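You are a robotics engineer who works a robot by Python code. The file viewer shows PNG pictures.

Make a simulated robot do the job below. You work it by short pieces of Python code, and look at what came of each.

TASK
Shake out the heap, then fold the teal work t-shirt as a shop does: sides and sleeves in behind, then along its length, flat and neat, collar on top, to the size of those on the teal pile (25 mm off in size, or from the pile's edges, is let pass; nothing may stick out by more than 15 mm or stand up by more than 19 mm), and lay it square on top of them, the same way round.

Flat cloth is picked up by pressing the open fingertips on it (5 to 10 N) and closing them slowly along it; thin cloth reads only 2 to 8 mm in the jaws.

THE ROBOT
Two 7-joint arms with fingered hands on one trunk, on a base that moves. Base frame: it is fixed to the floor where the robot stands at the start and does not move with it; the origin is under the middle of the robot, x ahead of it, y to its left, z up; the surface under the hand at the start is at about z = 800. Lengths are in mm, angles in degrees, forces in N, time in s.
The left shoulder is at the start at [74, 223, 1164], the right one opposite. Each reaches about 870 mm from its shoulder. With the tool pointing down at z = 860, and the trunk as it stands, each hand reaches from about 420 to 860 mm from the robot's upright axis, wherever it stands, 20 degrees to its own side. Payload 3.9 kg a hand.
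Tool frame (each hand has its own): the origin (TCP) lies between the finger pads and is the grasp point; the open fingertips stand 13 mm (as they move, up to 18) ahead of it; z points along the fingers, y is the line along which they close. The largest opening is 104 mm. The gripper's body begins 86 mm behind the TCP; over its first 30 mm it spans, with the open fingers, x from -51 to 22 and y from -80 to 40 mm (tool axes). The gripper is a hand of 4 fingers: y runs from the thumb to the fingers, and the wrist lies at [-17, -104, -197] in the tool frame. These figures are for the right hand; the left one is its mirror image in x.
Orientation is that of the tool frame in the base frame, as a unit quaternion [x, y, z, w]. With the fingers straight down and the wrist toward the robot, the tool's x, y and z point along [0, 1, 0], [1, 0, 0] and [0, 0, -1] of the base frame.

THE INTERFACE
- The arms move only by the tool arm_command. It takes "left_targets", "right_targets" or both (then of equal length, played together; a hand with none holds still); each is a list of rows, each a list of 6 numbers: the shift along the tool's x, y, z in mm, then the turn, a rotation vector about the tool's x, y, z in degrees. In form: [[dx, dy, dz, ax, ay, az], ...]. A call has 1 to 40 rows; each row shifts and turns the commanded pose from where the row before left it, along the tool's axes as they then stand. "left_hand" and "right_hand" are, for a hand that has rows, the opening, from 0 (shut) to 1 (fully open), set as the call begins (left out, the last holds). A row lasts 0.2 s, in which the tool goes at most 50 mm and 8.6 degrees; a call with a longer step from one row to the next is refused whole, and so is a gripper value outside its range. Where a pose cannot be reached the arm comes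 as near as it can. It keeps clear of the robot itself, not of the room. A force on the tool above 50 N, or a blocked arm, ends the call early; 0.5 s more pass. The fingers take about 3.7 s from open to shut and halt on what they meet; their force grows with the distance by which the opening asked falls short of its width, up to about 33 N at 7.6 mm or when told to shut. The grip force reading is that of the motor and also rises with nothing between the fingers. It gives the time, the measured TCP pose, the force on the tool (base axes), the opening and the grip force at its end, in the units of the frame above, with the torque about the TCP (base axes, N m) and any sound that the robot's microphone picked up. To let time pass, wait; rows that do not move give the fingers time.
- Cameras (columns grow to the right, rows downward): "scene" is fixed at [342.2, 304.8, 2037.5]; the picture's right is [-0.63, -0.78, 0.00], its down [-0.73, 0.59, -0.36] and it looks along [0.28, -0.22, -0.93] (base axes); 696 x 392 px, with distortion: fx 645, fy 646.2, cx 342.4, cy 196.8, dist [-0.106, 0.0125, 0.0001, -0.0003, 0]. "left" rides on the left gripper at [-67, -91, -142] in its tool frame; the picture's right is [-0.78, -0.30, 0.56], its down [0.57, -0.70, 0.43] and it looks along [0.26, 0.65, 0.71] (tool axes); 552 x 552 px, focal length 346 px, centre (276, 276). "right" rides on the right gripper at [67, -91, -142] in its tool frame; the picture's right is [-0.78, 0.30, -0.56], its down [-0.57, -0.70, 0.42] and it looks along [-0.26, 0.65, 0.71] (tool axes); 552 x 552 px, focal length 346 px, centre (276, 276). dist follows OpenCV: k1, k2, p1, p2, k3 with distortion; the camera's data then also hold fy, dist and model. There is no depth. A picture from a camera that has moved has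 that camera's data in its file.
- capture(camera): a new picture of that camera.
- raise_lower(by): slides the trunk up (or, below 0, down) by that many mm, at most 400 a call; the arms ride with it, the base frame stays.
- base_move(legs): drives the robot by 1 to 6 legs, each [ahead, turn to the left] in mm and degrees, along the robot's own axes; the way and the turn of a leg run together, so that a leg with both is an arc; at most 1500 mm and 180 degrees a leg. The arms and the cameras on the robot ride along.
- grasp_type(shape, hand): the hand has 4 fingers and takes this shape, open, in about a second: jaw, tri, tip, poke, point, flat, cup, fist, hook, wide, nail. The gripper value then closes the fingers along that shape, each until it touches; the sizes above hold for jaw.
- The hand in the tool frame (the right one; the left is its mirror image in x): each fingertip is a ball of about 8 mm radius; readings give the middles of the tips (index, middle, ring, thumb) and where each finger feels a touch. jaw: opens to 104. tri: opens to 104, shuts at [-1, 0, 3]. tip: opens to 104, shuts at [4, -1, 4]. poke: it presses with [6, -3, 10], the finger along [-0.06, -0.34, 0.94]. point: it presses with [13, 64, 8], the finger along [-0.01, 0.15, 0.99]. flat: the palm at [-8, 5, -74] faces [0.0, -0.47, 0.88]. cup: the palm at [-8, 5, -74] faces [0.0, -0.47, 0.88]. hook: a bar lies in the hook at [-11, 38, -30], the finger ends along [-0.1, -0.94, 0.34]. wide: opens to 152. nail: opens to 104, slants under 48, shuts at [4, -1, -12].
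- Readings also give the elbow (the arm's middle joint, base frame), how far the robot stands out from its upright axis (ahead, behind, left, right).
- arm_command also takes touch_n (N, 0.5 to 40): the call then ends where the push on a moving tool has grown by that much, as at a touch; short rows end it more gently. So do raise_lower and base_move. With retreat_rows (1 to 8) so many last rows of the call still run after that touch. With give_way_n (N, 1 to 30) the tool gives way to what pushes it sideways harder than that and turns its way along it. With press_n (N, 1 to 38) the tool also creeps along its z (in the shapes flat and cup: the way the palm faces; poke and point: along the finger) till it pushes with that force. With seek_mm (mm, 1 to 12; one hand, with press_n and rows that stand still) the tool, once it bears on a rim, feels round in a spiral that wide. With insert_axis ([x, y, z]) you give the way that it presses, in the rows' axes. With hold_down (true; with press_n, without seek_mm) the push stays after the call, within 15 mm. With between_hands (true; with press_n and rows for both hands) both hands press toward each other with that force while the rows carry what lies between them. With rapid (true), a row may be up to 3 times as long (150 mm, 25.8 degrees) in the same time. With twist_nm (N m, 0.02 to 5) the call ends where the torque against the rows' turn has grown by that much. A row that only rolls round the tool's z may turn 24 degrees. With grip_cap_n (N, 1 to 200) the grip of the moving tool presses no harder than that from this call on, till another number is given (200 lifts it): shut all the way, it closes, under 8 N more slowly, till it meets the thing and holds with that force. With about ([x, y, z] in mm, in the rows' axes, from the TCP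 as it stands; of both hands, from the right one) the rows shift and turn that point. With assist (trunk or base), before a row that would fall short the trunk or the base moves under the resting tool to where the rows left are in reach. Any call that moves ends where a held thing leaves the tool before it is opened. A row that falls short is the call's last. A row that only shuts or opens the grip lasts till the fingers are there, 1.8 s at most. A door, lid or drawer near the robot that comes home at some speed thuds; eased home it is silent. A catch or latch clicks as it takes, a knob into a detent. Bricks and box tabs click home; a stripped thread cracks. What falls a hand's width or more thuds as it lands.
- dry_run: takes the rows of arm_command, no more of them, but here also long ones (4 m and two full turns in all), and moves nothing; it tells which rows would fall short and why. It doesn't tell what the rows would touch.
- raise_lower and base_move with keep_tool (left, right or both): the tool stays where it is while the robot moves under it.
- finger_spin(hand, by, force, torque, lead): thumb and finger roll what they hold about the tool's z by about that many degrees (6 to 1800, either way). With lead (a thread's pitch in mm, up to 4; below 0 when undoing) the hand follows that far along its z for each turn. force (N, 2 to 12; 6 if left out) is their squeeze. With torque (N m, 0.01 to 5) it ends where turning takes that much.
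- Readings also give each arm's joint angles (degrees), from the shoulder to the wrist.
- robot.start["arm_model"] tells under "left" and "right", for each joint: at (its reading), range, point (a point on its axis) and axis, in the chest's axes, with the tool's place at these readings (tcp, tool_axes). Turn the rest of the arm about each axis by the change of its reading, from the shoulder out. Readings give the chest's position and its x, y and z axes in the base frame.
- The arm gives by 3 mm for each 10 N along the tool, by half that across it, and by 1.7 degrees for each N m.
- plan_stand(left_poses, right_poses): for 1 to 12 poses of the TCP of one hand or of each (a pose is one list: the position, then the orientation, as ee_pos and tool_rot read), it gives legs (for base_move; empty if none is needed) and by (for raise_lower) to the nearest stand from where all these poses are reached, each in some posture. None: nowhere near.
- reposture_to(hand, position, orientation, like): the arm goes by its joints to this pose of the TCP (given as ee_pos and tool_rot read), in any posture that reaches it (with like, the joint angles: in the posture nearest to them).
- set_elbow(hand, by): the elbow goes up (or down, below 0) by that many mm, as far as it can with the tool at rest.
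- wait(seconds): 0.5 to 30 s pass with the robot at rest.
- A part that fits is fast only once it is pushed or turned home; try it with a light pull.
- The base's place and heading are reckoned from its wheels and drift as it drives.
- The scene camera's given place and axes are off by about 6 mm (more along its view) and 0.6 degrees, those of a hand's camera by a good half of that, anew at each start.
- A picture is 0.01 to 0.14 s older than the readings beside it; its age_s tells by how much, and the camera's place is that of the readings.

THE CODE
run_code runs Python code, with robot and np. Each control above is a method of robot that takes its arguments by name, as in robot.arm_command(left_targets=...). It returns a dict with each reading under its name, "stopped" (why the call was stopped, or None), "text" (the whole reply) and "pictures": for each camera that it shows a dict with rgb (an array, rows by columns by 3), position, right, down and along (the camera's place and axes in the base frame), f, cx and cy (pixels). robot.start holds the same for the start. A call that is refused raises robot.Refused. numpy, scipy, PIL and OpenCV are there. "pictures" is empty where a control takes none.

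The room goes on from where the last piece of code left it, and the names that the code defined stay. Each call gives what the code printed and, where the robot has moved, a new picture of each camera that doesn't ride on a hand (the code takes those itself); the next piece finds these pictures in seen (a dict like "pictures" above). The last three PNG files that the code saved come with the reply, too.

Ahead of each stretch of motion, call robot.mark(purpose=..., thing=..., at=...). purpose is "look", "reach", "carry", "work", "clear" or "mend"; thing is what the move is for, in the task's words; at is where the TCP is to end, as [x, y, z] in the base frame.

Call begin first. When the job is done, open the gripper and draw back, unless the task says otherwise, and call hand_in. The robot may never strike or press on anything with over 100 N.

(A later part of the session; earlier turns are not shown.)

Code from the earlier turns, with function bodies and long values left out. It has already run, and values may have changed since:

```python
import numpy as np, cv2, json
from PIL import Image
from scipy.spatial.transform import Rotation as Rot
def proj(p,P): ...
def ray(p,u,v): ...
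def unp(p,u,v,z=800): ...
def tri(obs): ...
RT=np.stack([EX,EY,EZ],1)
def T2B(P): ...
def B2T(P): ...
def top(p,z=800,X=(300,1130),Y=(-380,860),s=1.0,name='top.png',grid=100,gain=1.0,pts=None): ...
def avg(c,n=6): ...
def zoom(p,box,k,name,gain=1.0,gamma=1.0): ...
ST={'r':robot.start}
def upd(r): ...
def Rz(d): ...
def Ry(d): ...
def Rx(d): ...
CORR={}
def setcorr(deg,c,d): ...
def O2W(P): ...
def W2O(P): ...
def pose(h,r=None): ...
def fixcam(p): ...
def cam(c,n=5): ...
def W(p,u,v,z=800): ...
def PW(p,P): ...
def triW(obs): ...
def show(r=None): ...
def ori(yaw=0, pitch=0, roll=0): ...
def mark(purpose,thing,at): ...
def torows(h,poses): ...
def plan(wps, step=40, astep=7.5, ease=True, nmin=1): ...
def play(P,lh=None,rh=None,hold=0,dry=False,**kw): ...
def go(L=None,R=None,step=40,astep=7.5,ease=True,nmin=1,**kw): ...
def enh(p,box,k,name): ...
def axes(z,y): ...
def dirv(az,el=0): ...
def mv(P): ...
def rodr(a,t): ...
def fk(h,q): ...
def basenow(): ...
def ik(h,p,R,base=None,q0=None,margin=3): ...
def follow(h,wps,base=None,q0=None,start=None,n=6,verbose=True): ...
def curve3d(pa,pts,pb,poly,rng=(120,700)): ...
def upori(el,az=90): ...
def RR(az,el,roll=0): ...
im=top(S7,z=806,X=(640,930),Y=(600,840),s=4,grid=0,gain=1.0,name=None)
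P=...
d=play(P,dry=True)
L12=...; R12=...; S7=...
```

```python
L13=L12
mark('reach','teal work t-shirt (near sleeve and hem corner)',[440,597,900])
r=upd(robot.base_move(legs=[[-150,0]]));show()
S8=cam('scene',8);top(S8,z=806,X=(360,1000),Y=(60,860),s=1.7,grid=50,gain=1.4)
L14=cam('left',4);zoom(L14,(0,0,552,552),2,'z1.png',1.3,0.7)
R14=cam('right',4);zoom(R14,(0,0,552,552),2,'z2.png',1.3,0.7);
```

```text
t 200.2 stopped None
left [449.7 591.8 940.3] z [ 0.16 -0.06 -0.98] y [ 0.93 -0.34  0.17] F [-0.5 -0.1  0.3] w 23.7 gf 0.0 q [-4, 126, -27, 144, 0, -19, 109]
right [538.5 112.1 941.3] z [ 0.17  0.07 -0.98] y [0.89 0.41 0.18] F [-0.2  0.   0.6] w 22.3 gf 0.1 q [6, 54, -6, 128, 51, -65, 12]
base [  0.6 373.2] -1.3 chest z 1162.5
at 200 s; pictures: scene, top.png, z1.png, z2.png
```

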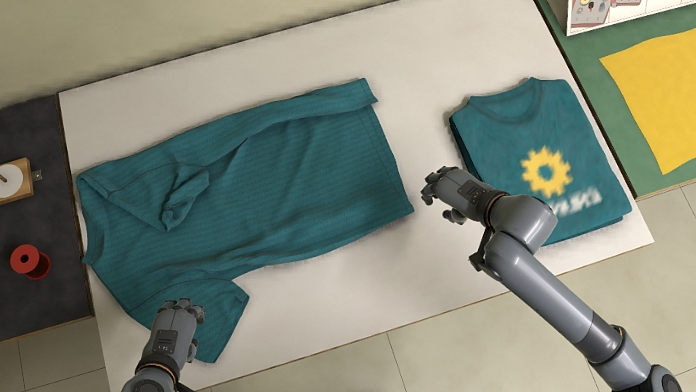

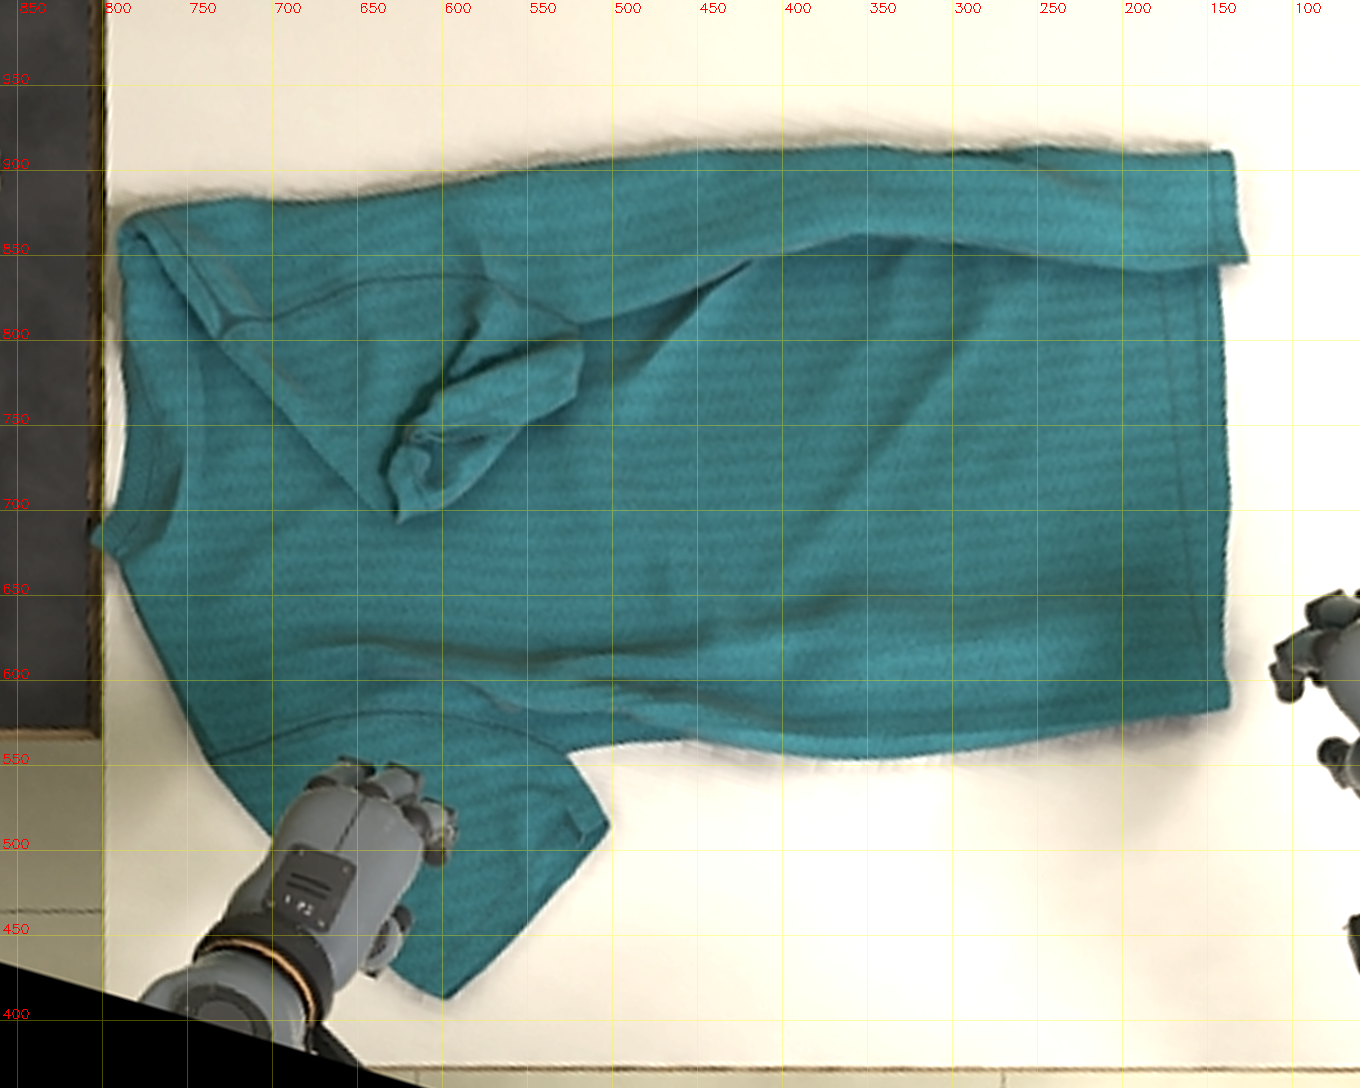

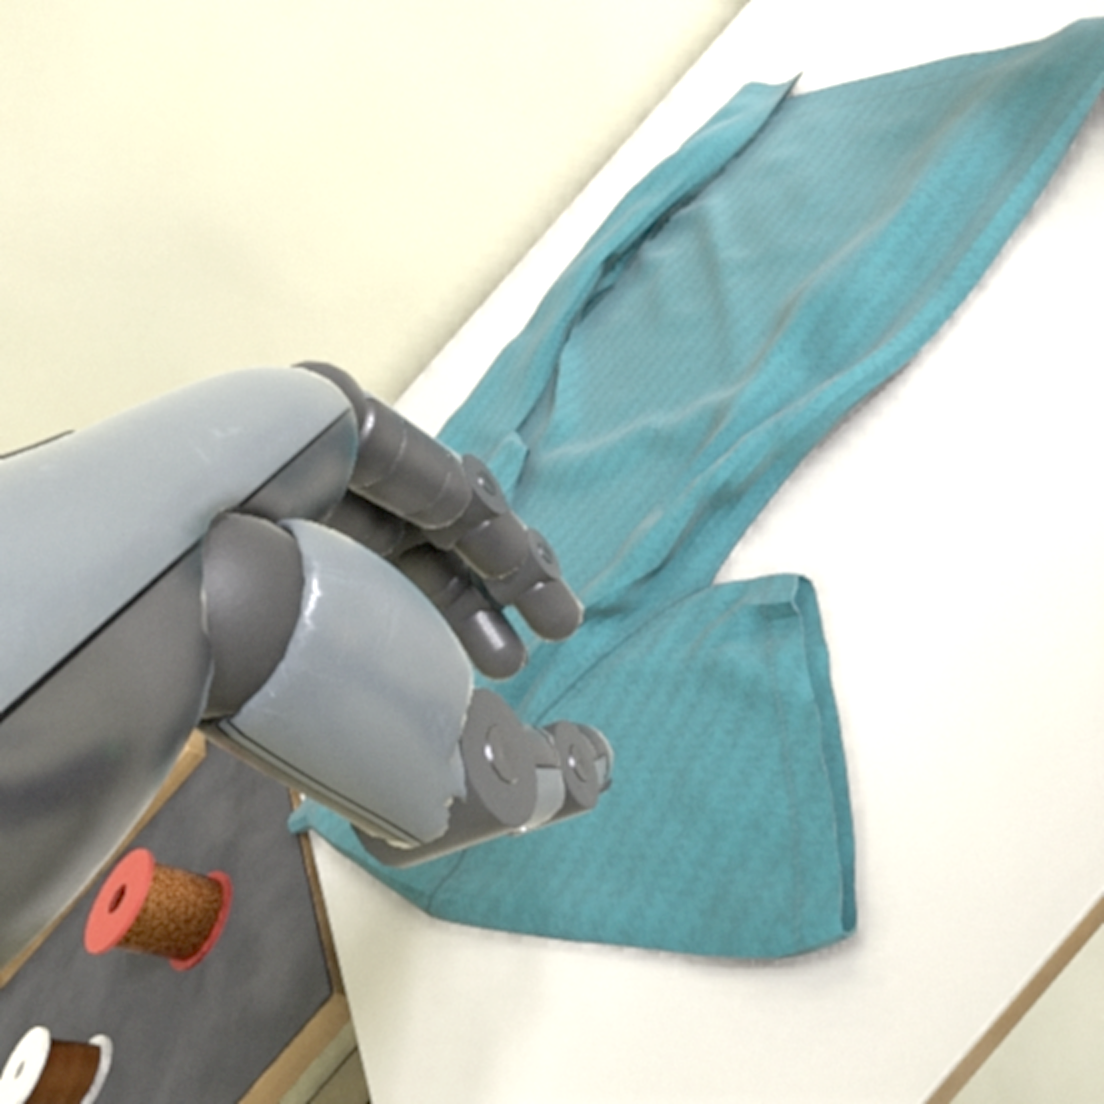

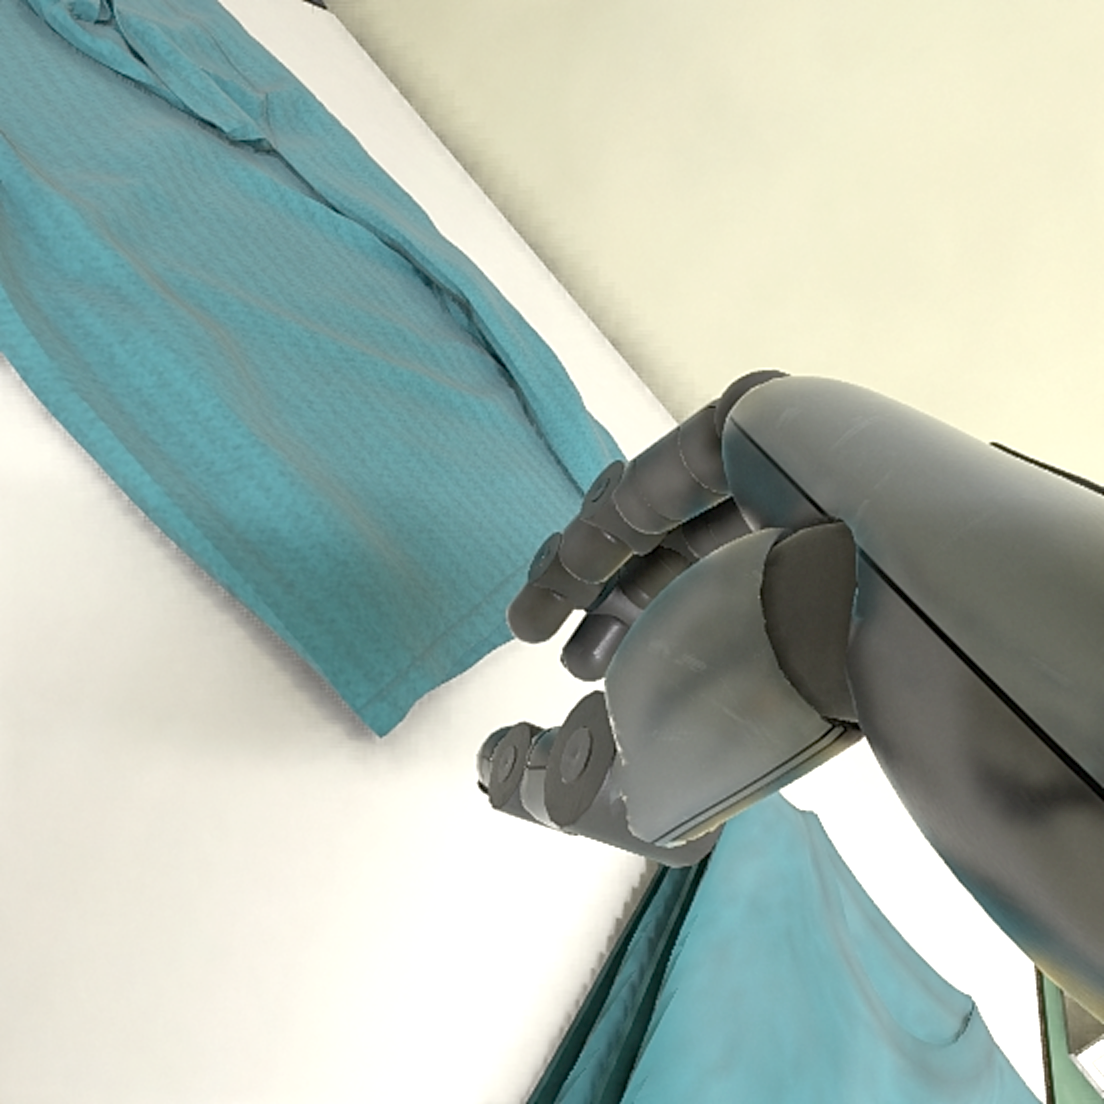

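```python
for n,p,uv in [('L far',L14,(374,0)),('L far',L14,(197,202)),('L near',L14,(463,551)),('L near',L14,(551,446)),('L left',L14,(185,551)),('L left',L14,(156,420)),('R far',R14,(168,7)),('R far',R14,(338,212))]:
    print(n,W(p,*uv).round(1))
a=PW(S8,[584,137,806]);print('hemA',triW([(S8,*a),(R14,191,368)]))
a=PW(S8,[413,597,806]);print('tipA',triW([(S8,*a),(L14,427,466)]))
a=PW(S8,[515,502,806]);print('cuffA',triW([(S8,*a),(L14,402,288)]))
a=PW(S8,[845,126,806]);print('hemB',triW([(S8,*a),(L14,400,37),(L13,484,16)]))
S8=cam('scene',12)
im=top(S8,z=812,X=(660,860),Y=(480,720),s=5,grid=0,gain=1.0,name=None)
Image.fromarray(np.clip((im.astype(float)-20)*2.2,0,255).astype(np.uint8)).save('z1.png')
enh(L13,(240,230,340,380),7,'z2.png');enh(R14,(0,0,170,110),7,'z3.png');
```

```text
L far [1107.7  -71.7  800. ]
L far [1098.6  551.   800. ]
L near [370.  613.2 800. ]
L near [370.7 534.9 800. ]
L left [510.2 802.2 800. ]
L left [670.7 800.3 800. ]
R far [1089.2  793.9  800. ]
R far [1081.4  204.   800. ]
hemA (array([586.8, 134.3, 799.9]), [array([ 0.5, -0.6]), array([-1.9, -0.4])])
tipA (array([414.6, 597. , 792.3]), [array([1.2, 0. ]), array([-2.8,  1.4])])
cuffA (array([512.5, 500.2, 811.7]), [array([0.8, 0.3]), array([-1.9,  0.5])])
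hemB (array([839.6, 128.8, 817.2]), [array([-0.2, -0.1]), array([-0.1, -0.2]), array([0.6, 0.2])])
at 200 s; pictures: z1.png, z2.png, z3.png
```

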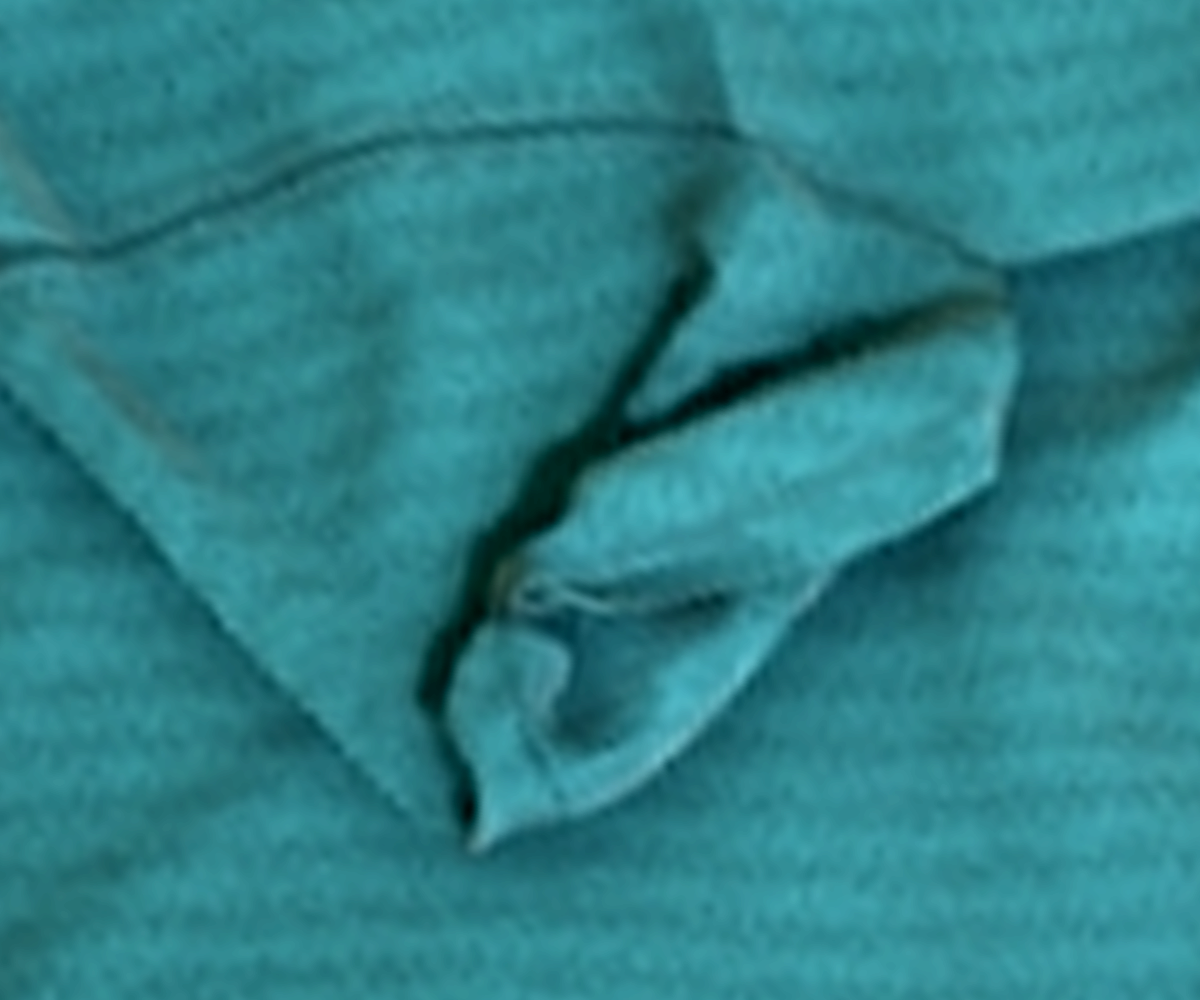

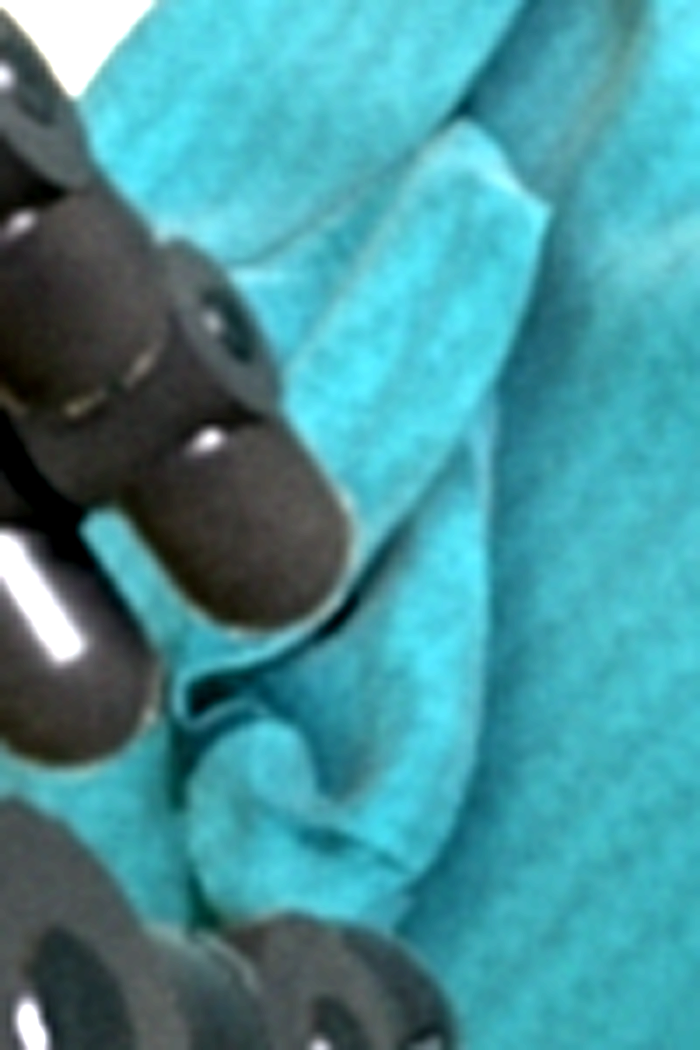

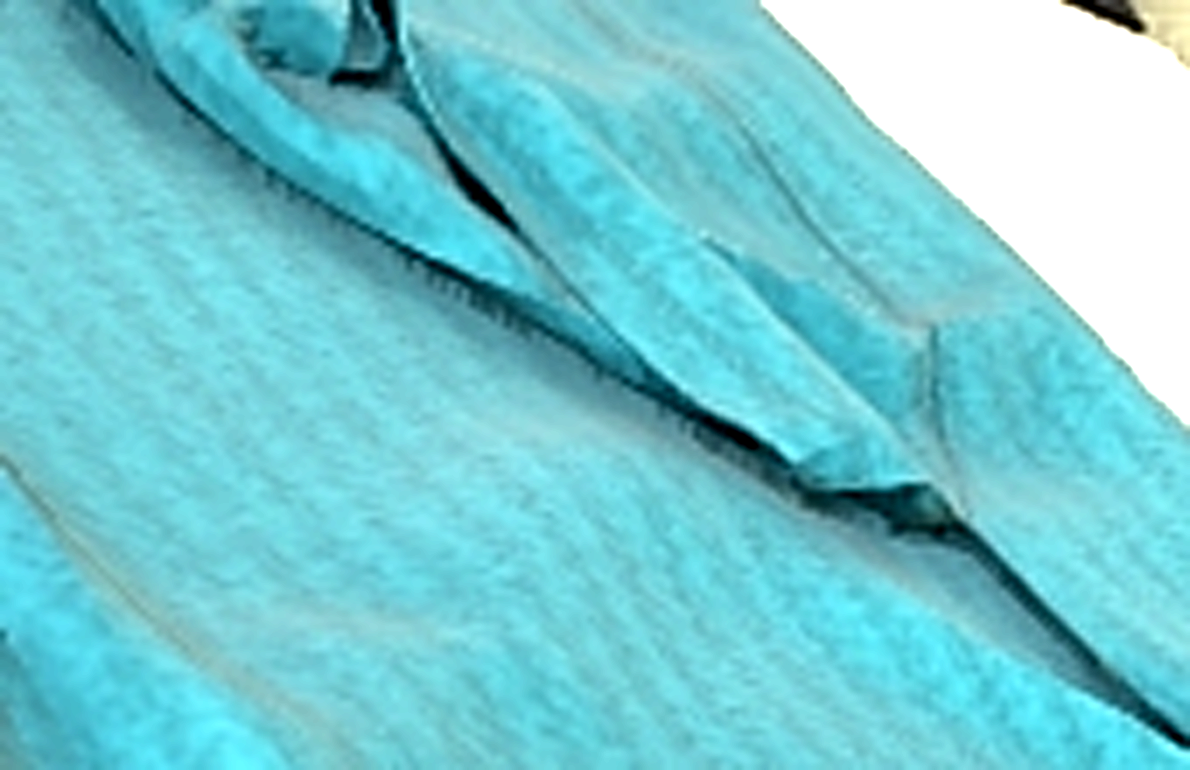

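```python
mark('mend','teal work t-shirt (rolled sleeve end)',[722,618,825])
P=plan({'left':[([600,625,930],ori(-45,8)),([712,622,880],ori(-68,4))]},step=30);d=play(P,dry=True)
if 'every row' in d['text']:
    r=upd(robot.grasp_type(shape='tip',hand='left'))
    P=plan({'left':[([600,625,930],ori(-45,8)),([712,622,880],ori(-68,4))]},step=30)
    r=play(P,lh=0.3);show();print(r['left_fingertips'])
    L15=cam('left',4);zoom(L15,(0,0,552,552),2,'z1.png',1.3,0.7);enh(L15,(270,270,480,480),5,'z2.png')
```

```text
left hand would fall short: row 7, 8, 9, 10, 11 (row 7: joint 1, 2 at its end (1 is at the shoulder); short by 7.0 mm and 1.0 degrees; another posture of the arm reaches the last pose; with assist the robot looks for a place from which the rows are in reach)
left fingertips at the last pose, as now bent (base frame): [[901.0, 314.0, 876.0], [920.0, 314.0, 876.0], [940.0, 315.0, 880.0], [908.0, 353.0, 875.0]]
at 200 s; pictures: scene
```

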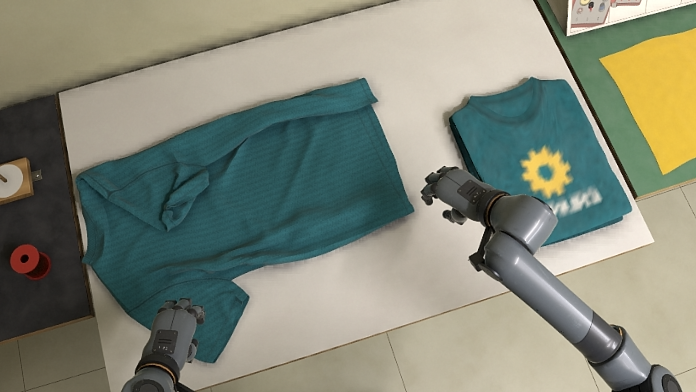

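```python
def repost(h,p,R,like):
    q=Rot.from_matrix(RT@CORR['R'].T@R).as_quat()
    return upd(robot.reposture_to(hand=h,position=[float(x) for x in W2O(p)],orientation=[float(x) for x in q],like=[float(x) for x in like]))
tp=np.array([705,622,905.]);TR=ori(-68,4)
q,e,pts=ik('left',tp,TR,None,[45,33,-4,55,72,-85,-66]);print(q.round(),e,pts[3].round(),pts[5].round())
q0=np.array(ST['r']['left_joint angles']);b=basenow()
for s in np.linspace(0,1,9):
    x,Q,pp,ax=fk('left',q0+(q-q0)*s);o=np.array([b[0],b[1],b[3]]);print((Rz(b[2])@x+o).round(),(Rz(b[2])@pp[3]+o).round(),(Rz(b[2])@pp[5]+o).round())
print(O2W(ST['r']['left_elbow']))
```

```text
[ 51.  32.  -7.  59.  69. -88. -58.] 0.041056793791272236 [ 329.  700. 1043.] [ 676.  738. 1094.]
[449. 592. 940.] [ 112.  836. 1320.] [ 326.  654. 1116.]
[ 555.  662. 1007.] [ 108.  862. 1272.] [ 384.  688. 1148.]
[ 622.  743. 1064.] [ 118.  877. 1220.] [ 431.  727. 1180.]
[ 656.  819. 1088.] [ 140.  879. 1169.] [ 471.  769. 1202.]
[ 674.  867. 1073.] [ 173.  868. 1123.] [ 507.  805. 1208.]
[ 687.  873. 1029.] [ 212.  843. 1086.] [ 545.  829. 1196.]
[700. 830. 975.] [ 254.  806. 1059.] [ 588.  830. 1169.]
[709. 742. 930.] [ 295.  758. 1045.] [ 634.  801. 1132.]
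[705. 622. 905.] [ 329.  700. 1043.] [ 676.  738. 1094.]
[ 113.64302942  835.73554987 1319.9       ]
at 200 s; pictures: none, as the robot has not moved
```

```python
try:
    r=repost('left',tp,TR,q);show()
    r=upd(robot.grasp_type(shape='tip',hand='left'))
    r=go(L=[([722,620,862],None)],lh=0.3,step=8,hold=4);show();print(r['left_fingertips'])
    L15=cam('left',4);zoom(L15,(0,0,552,552),2,'z1.png',1.3,0.7);enh(L15,(250,250,480,480),5,'z2.png')
except robot.Refused as e: print('refused',e)
```

```text
t 203.9 stopped None
left [705.2 621.5 905.1] z [ 0.02 -0.07 -1.  ] y [ 0.37 -0.93  0.07] F [-0.   0.1  0.3] w 23.7 gf 0.0 q [50, 32, -6, 59, 69, -88, -58]
right [540.  112.2 940.2] z [ 0.16  0.07 -0.98] y [0.89 0.41 0.18] F [ 0.1 -0.4  0.6] w 22.3 gf 0.0 q [6, 54, -6, 128, 51, -65, 12]
base [  0.6 373.2] -1.3 chest z 1163.0
t 207.3 stopped None
left [721.9 620.1 862.4] z [ 0.02 -0.07 -1.  ] y [ 0.37 -0.93  0.07] F [ 0.  -0.1  0.5] w 32.1 gf 0.0 q [55, 29, -8, 44, 69, -83, -66]
right [540.  112.1 940.1] z [ 0.16  0.08 -0.98] y [0.89 0.41 0.18] F [ 0.2 -0.6  0.5] w 22.3 gf 0.0 q [6, 54, -6, 128, 51, -65, 12]
base [  0.6 373.2] -1.3 chest z 1162.9
[[-8.2, 21.9, 4.5], [10.7, -5.0, -45.1], [30.4, -7.4, -54.0], [0.1, -25.1, 3.6]]
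at 207 s; pictures: scene, z1.png, z2.png
```

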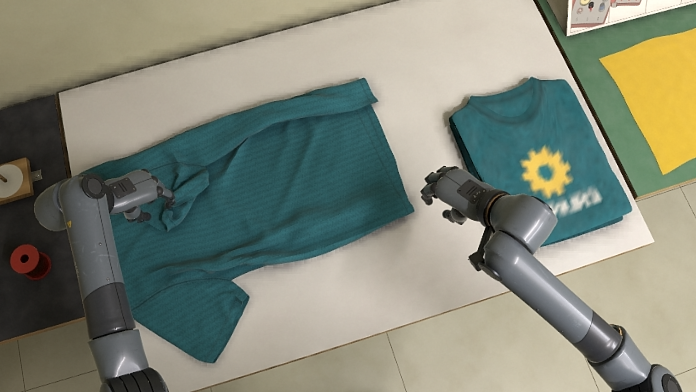

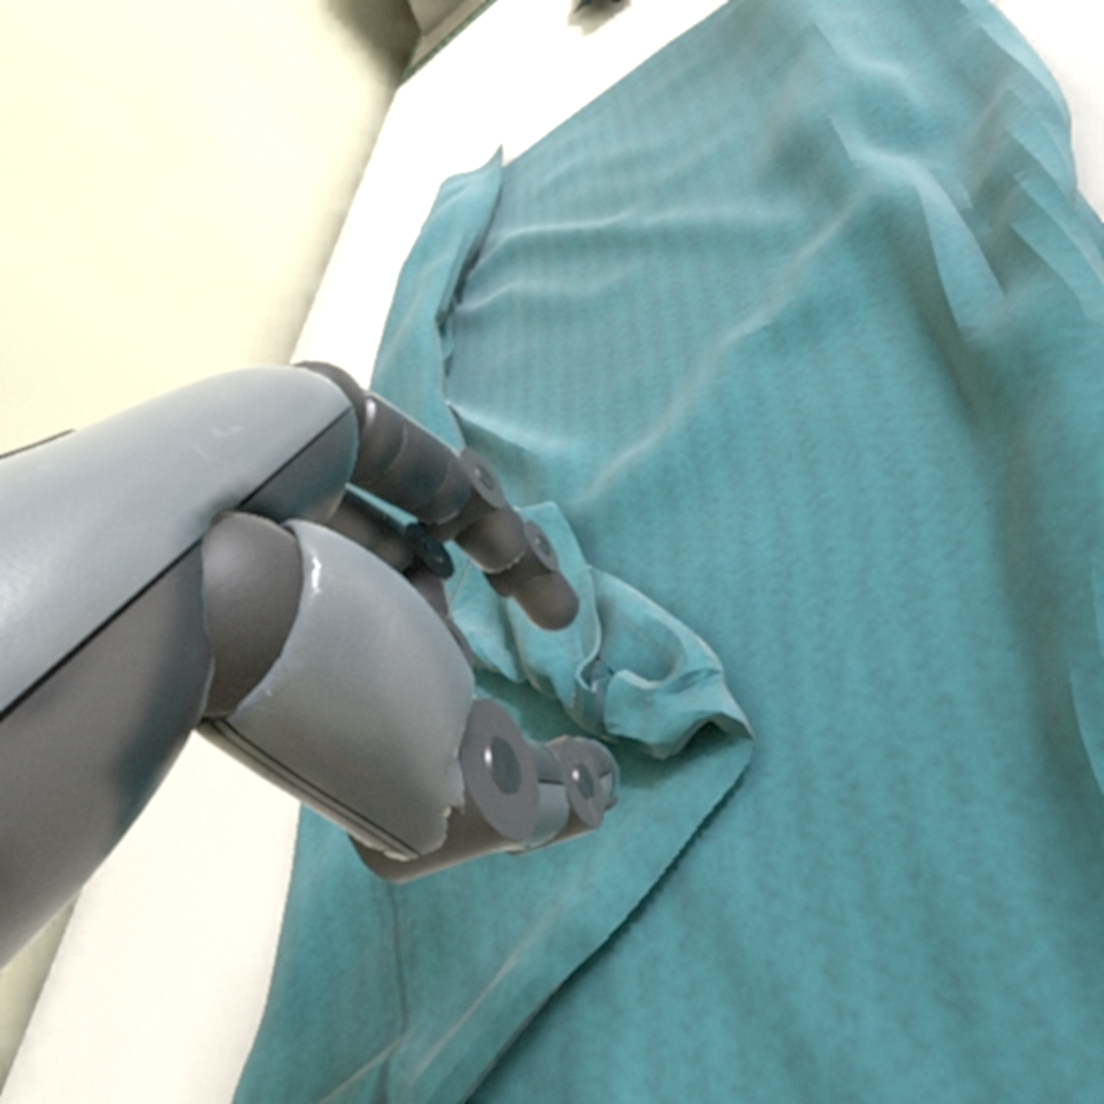

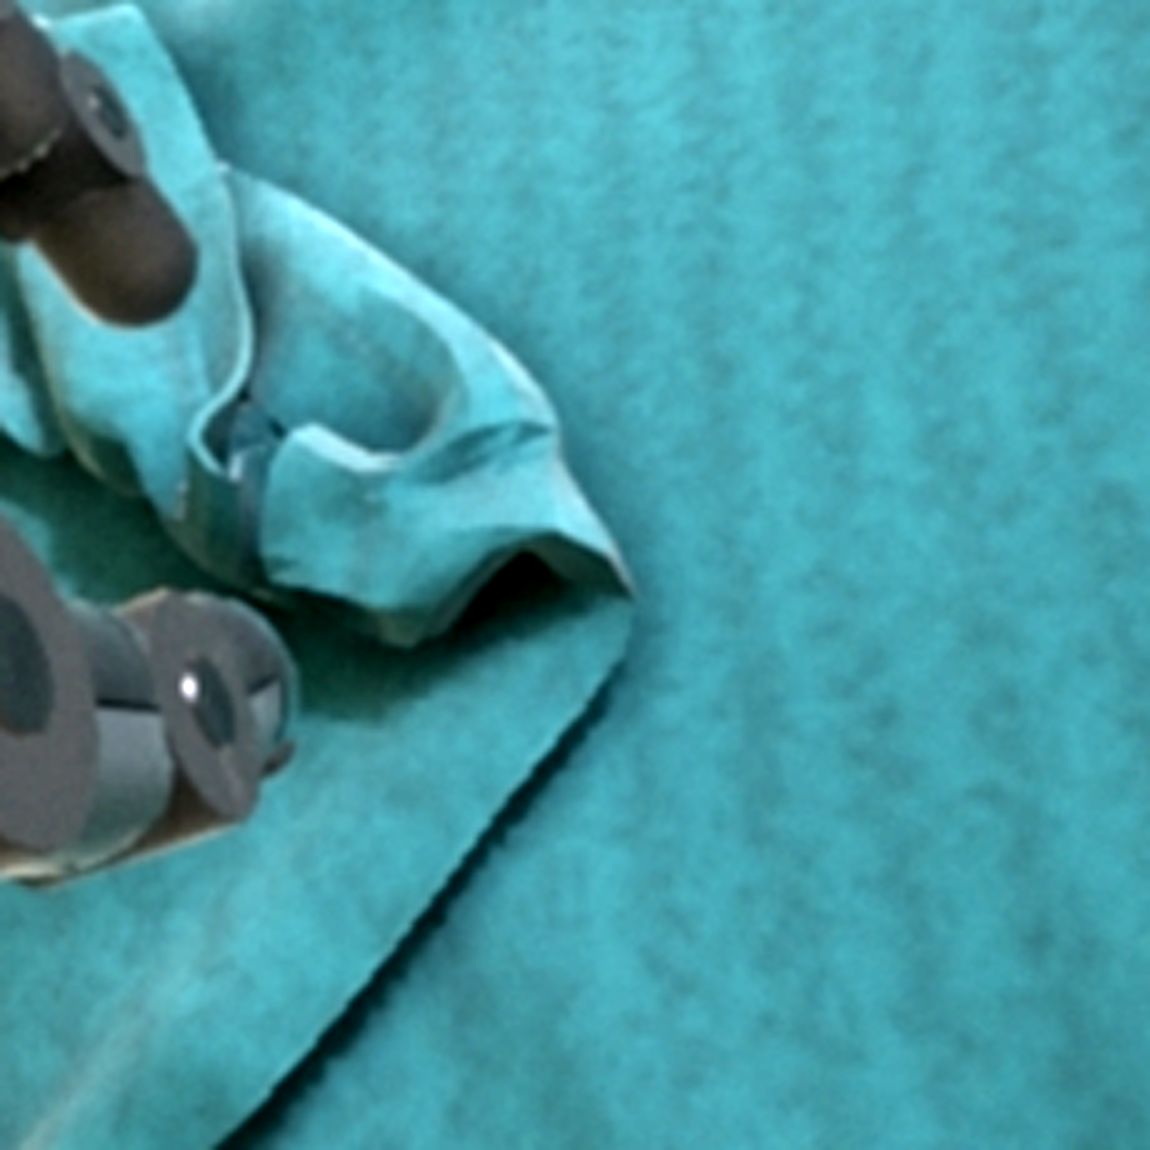

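```python
a=PW(S8,[732,608,812]);print('fin top',triW([(L15,312,335.6),(L13,280.7,333.6),(S8,*a)]),triW([(L15,312,335.6),(L13,280.7,333.6)]))
a=PW(S8,[741,617,812]);print('cuff loop',triW([(L15,289,338),(L13,265.7,330.7),(S8,*a)]))
a=PW(S8,[690,624,812]);print('corner',triW([(L15,376,369),(S8,*a)]))
print('crease',triW([(L15,360,336),(L13,298.5,354.5)]))
print('left bulge',triW([(L15,331,378),(L13,267,350)]))
print('lower corner',triW([(L15,276,251),(L13,318,259)]))
print('hemB',triW([(L15,250,73),(L13,484,16)]))
```

```text
fin top (array([722.3, 603. , 828.3]), [array([-3.4,  1. ]), array([-1.4,  0.8]), array([1.4, 0.9])]) (array([721.1, 601.9, 827.8]), [array([-1.2, -0.8]), array([0.3, 0.8])])
cuff loop (array([726.4, 609.7, 843.1]), [array([0.4, 1.5]), array([-1.8, -0. ]), array([1.1, 0.2])])
corner (array([688.5, 623.8, 813.5]), [array([-1.4, -0.1]), array([0.1, 0.4])])
crease (array([694.3, 604. , 818. ]), [array([-1.3, -0.9]), array([0.2, 0.9])])
left bulge (array([713.8, 625.4, 828.1]), [array([-9.1, -7.2]), array([1.3, 6.4])])
lower corner (array([757.8, 518.1, 823.1]), [array([-2.3, -1.3]), array([1. , 1.7])])
hemB (array([838.2, 130.1, 815.1]), [array([-2. , -1.3]), array([1.4, 2.3])])
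at 207 s; pictures: none, as the robot has not moved
```

```python
show()
```

```text
t 207.3 stopped None
left [721.9 620.1 862.4] z [ 0.02 -0.07 -1.  ] y [ 0.37 -0.93  0.07] F [ 0.  -0.1  0.5] w 32.1 gf 0.0 q [55, 29, -8, 44, 69, -83, -66]
right [540.  112.1 940.1] z [ 0.16  0.08 -0.98] y [0.89 0.41 0.18] F [ 0.2 -0.6  0.5] w 22.3 gf 0.0 q [6, 54, -6, 128, 51, -65, 12]
base [  0.6 373.2] -1.3 chest z 1162.9
at 207 s; pictures: none, as the robot has not moved
```

```python
L16=cam('left');S9=cam('scene')
zoom(L16,(0,0,552,552),2,'a.png',gain=1.3)
top(S9,800,X=(330,1000),Y=(50,860),s=1.3,name='b.png',gain=1.4)
r=ST['r'];print([k for k in r.keys()])
print(r['text'][:2500])
```

```text
['stopped', 'text', 'time', 'left_ee_pos', 'left_tool_rot', 'left_wrist_force', 'left_mean force', 'left_wrist_torque', 'left_grip_width', 'left_grip_force', 'left_shape', 'left_fingertips', 'left_joint angles', 'left_elbow', 'right_ee_pos', 'right_tool_rot', 'right_wrist_force', 'right_mean force', 'right_wrist_torque', 'right_grip_width', 'right_grip_force', 'right_shape', 'right_fingertips', 'right_joint angles', 'right_elbow', "left joints allow a turn about the tool's z of", 'trunk travel left (down, up)', 'robot x, y, heading', 'stands out', 'chest position', 'chest axes', 'pictures']
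time: 207.3
left_ee_pos: [916.0, 328.4, 862.4]
left_tool_rot: [0.999, 0.01, -0.001, 0.036]
left_wrist_force: [0.0, -0.1, 0.5]
left_mean force: [-0.22, -0.08, 0.41]
left_wrist_torque: [0.05, -0.02, 0.01]
left_grip_width: 32.1
left_grip_force: 0.0
left_shape: tip
left_fingertips: [[-8.2, 21.9, 4.5], [10.7, -5.0, -45.1], [30.4, -7.4, -54.0], [0.1, -25.1, 3.6]]
left_joint angles: [55.3, 29.3, -8.5, 44.2, 69.1, -82.6, -66.0]
left_elbow: [585.9, 517.9, 1057.0]
right_ee_pos: [565.6, -81.9, 940.1]
right_tool_rot: [0.679, 0.728, 0.066, 0.061]
right_wrist_force: [0.0, -0.6, 0.5]
right_mean force: [0.01, -0.41, 0.44]
right_wrist_torque: [0.06, 0.04, 0.04]
right_grip_width: 22.3
right_grip_force: 0.0
right_shape: jaw
right_fingertips: [[7.7, 18.8, 3.9], [-11.4, 19.0, 4.2], [-31.5, 18.7, 0.1], [0.1, -19.7, 3.4]]
right_joint angles: [5.7, 53.7, -6.4, 128.4, 50.8, -65.3, 12.2]
right_elbow: [99.1, -113.1, 993.0]
left joints allow a turn about the tool's z of: [0.0, -160.0]
trunk travel left (down, up): [-615.0, 325.0]
robot x, y, heading: [154.1, 353.7, -22.1]
stands out: [770.0, 240.0, 430.0, 530.0]
chest position: [155.2, 353.6, 1162.9]
chest axes: [[0.9257, -0.3782, -0.0002], [0.3782, 0.9257, 0.0], [0.0002, -0.0001, 1.0]]
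at 207 s; pictures: a.png, b.png
```

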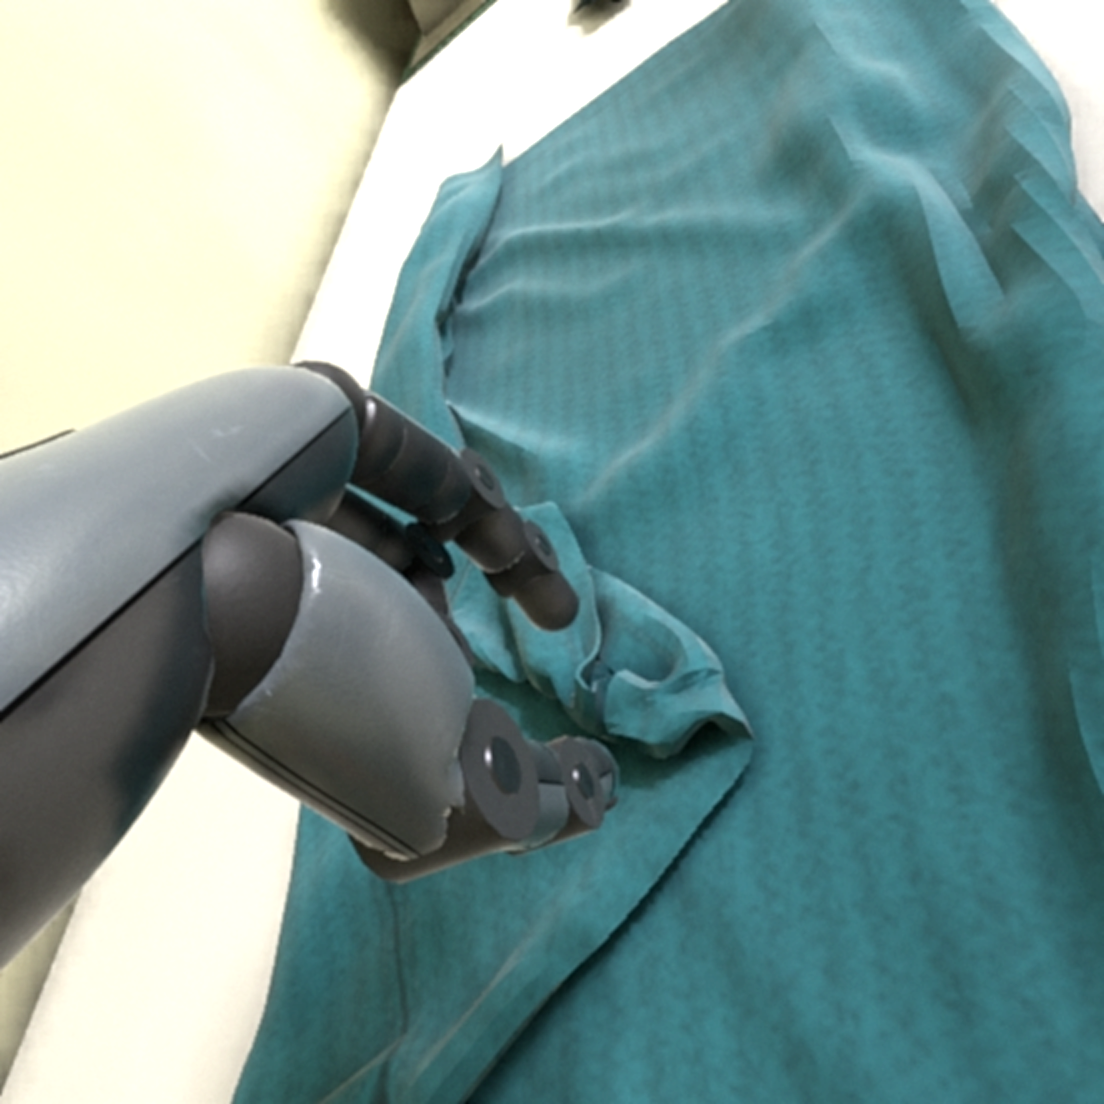

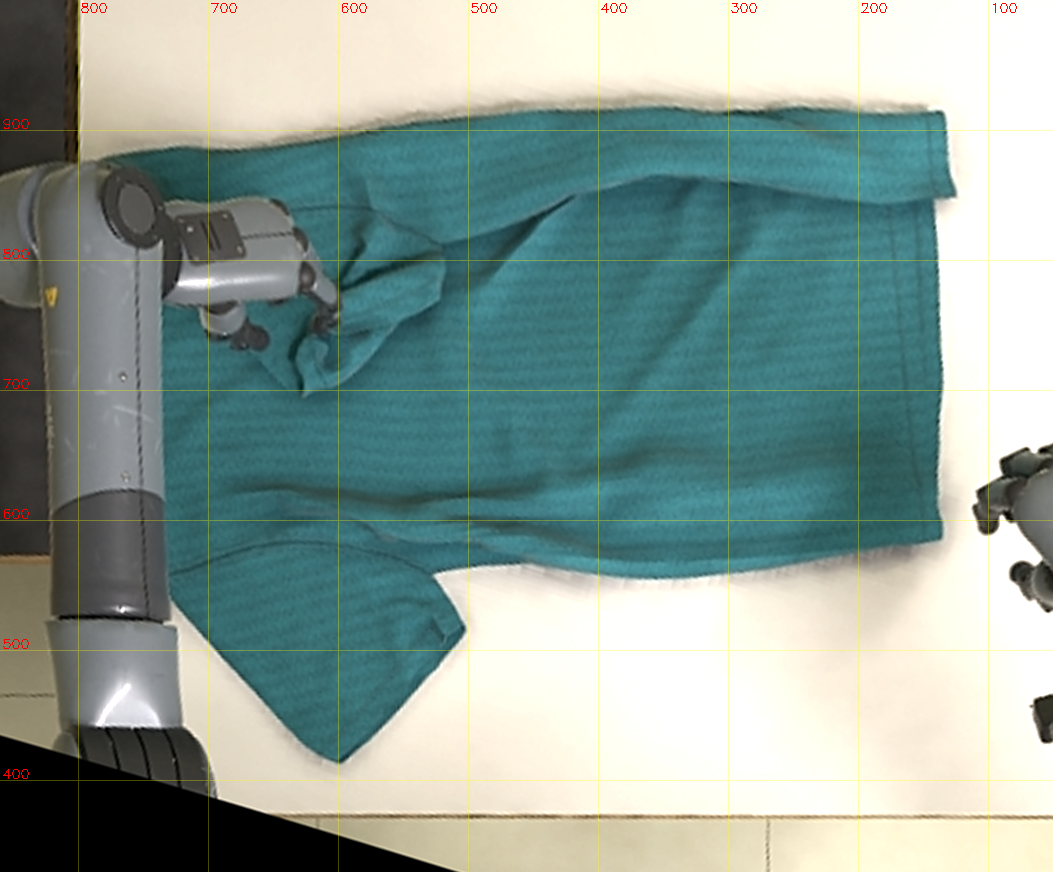

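```python
im=enh(L16,(230,230,410,410),6,'a.png')
p,R=pose('left')
tips=np.array(ST['r']['left_fingertips'])
def drawpts(p_,box,k,im,pts,name):
    im=im.copy()
    for i,P in enumerate(pts):
        uv=np.ravel(PW(p_,np.array(P,float)))
        c=(int((uv[0]-box[0]+.5)*k),int((uv[1]-box[1]+.5)*k))
        cv2.circle(im,c,6,(255,0,255),2);cv2.putText(im,str(i),(c[0]+6,c[1]-6),0,0.7,(255,255,0),2)
    Image.fromarray(im).save(name)
T=np.array([718,613,822.])
pts=[T+R@tips[0],T+R@tips[3],T+R@np.array([-4,0,4]),(722,603,828),(714,625,828),(726,610,843),(689,624,813),p+R@tips[0],p+R@tips[3]]
print(np.round(pts))
drawpts(L16,(230,230,410,410),6,im,pts,'b.png')
enh(S9,(0,0,696,392),2,'c.png');
```

```text
[[719. 589. 819.]
 [709. 636. 817.]
 [714. 611. 818.]
 [722. 603. 828.]
 [714. 625. 828.]
 [726. 610. 843.]
 [689. 624. 813.]
 [723. 596. 860.]
 [713. 643. 857.]]
at 207 s; pictures: a.png, b.png, c.png
```

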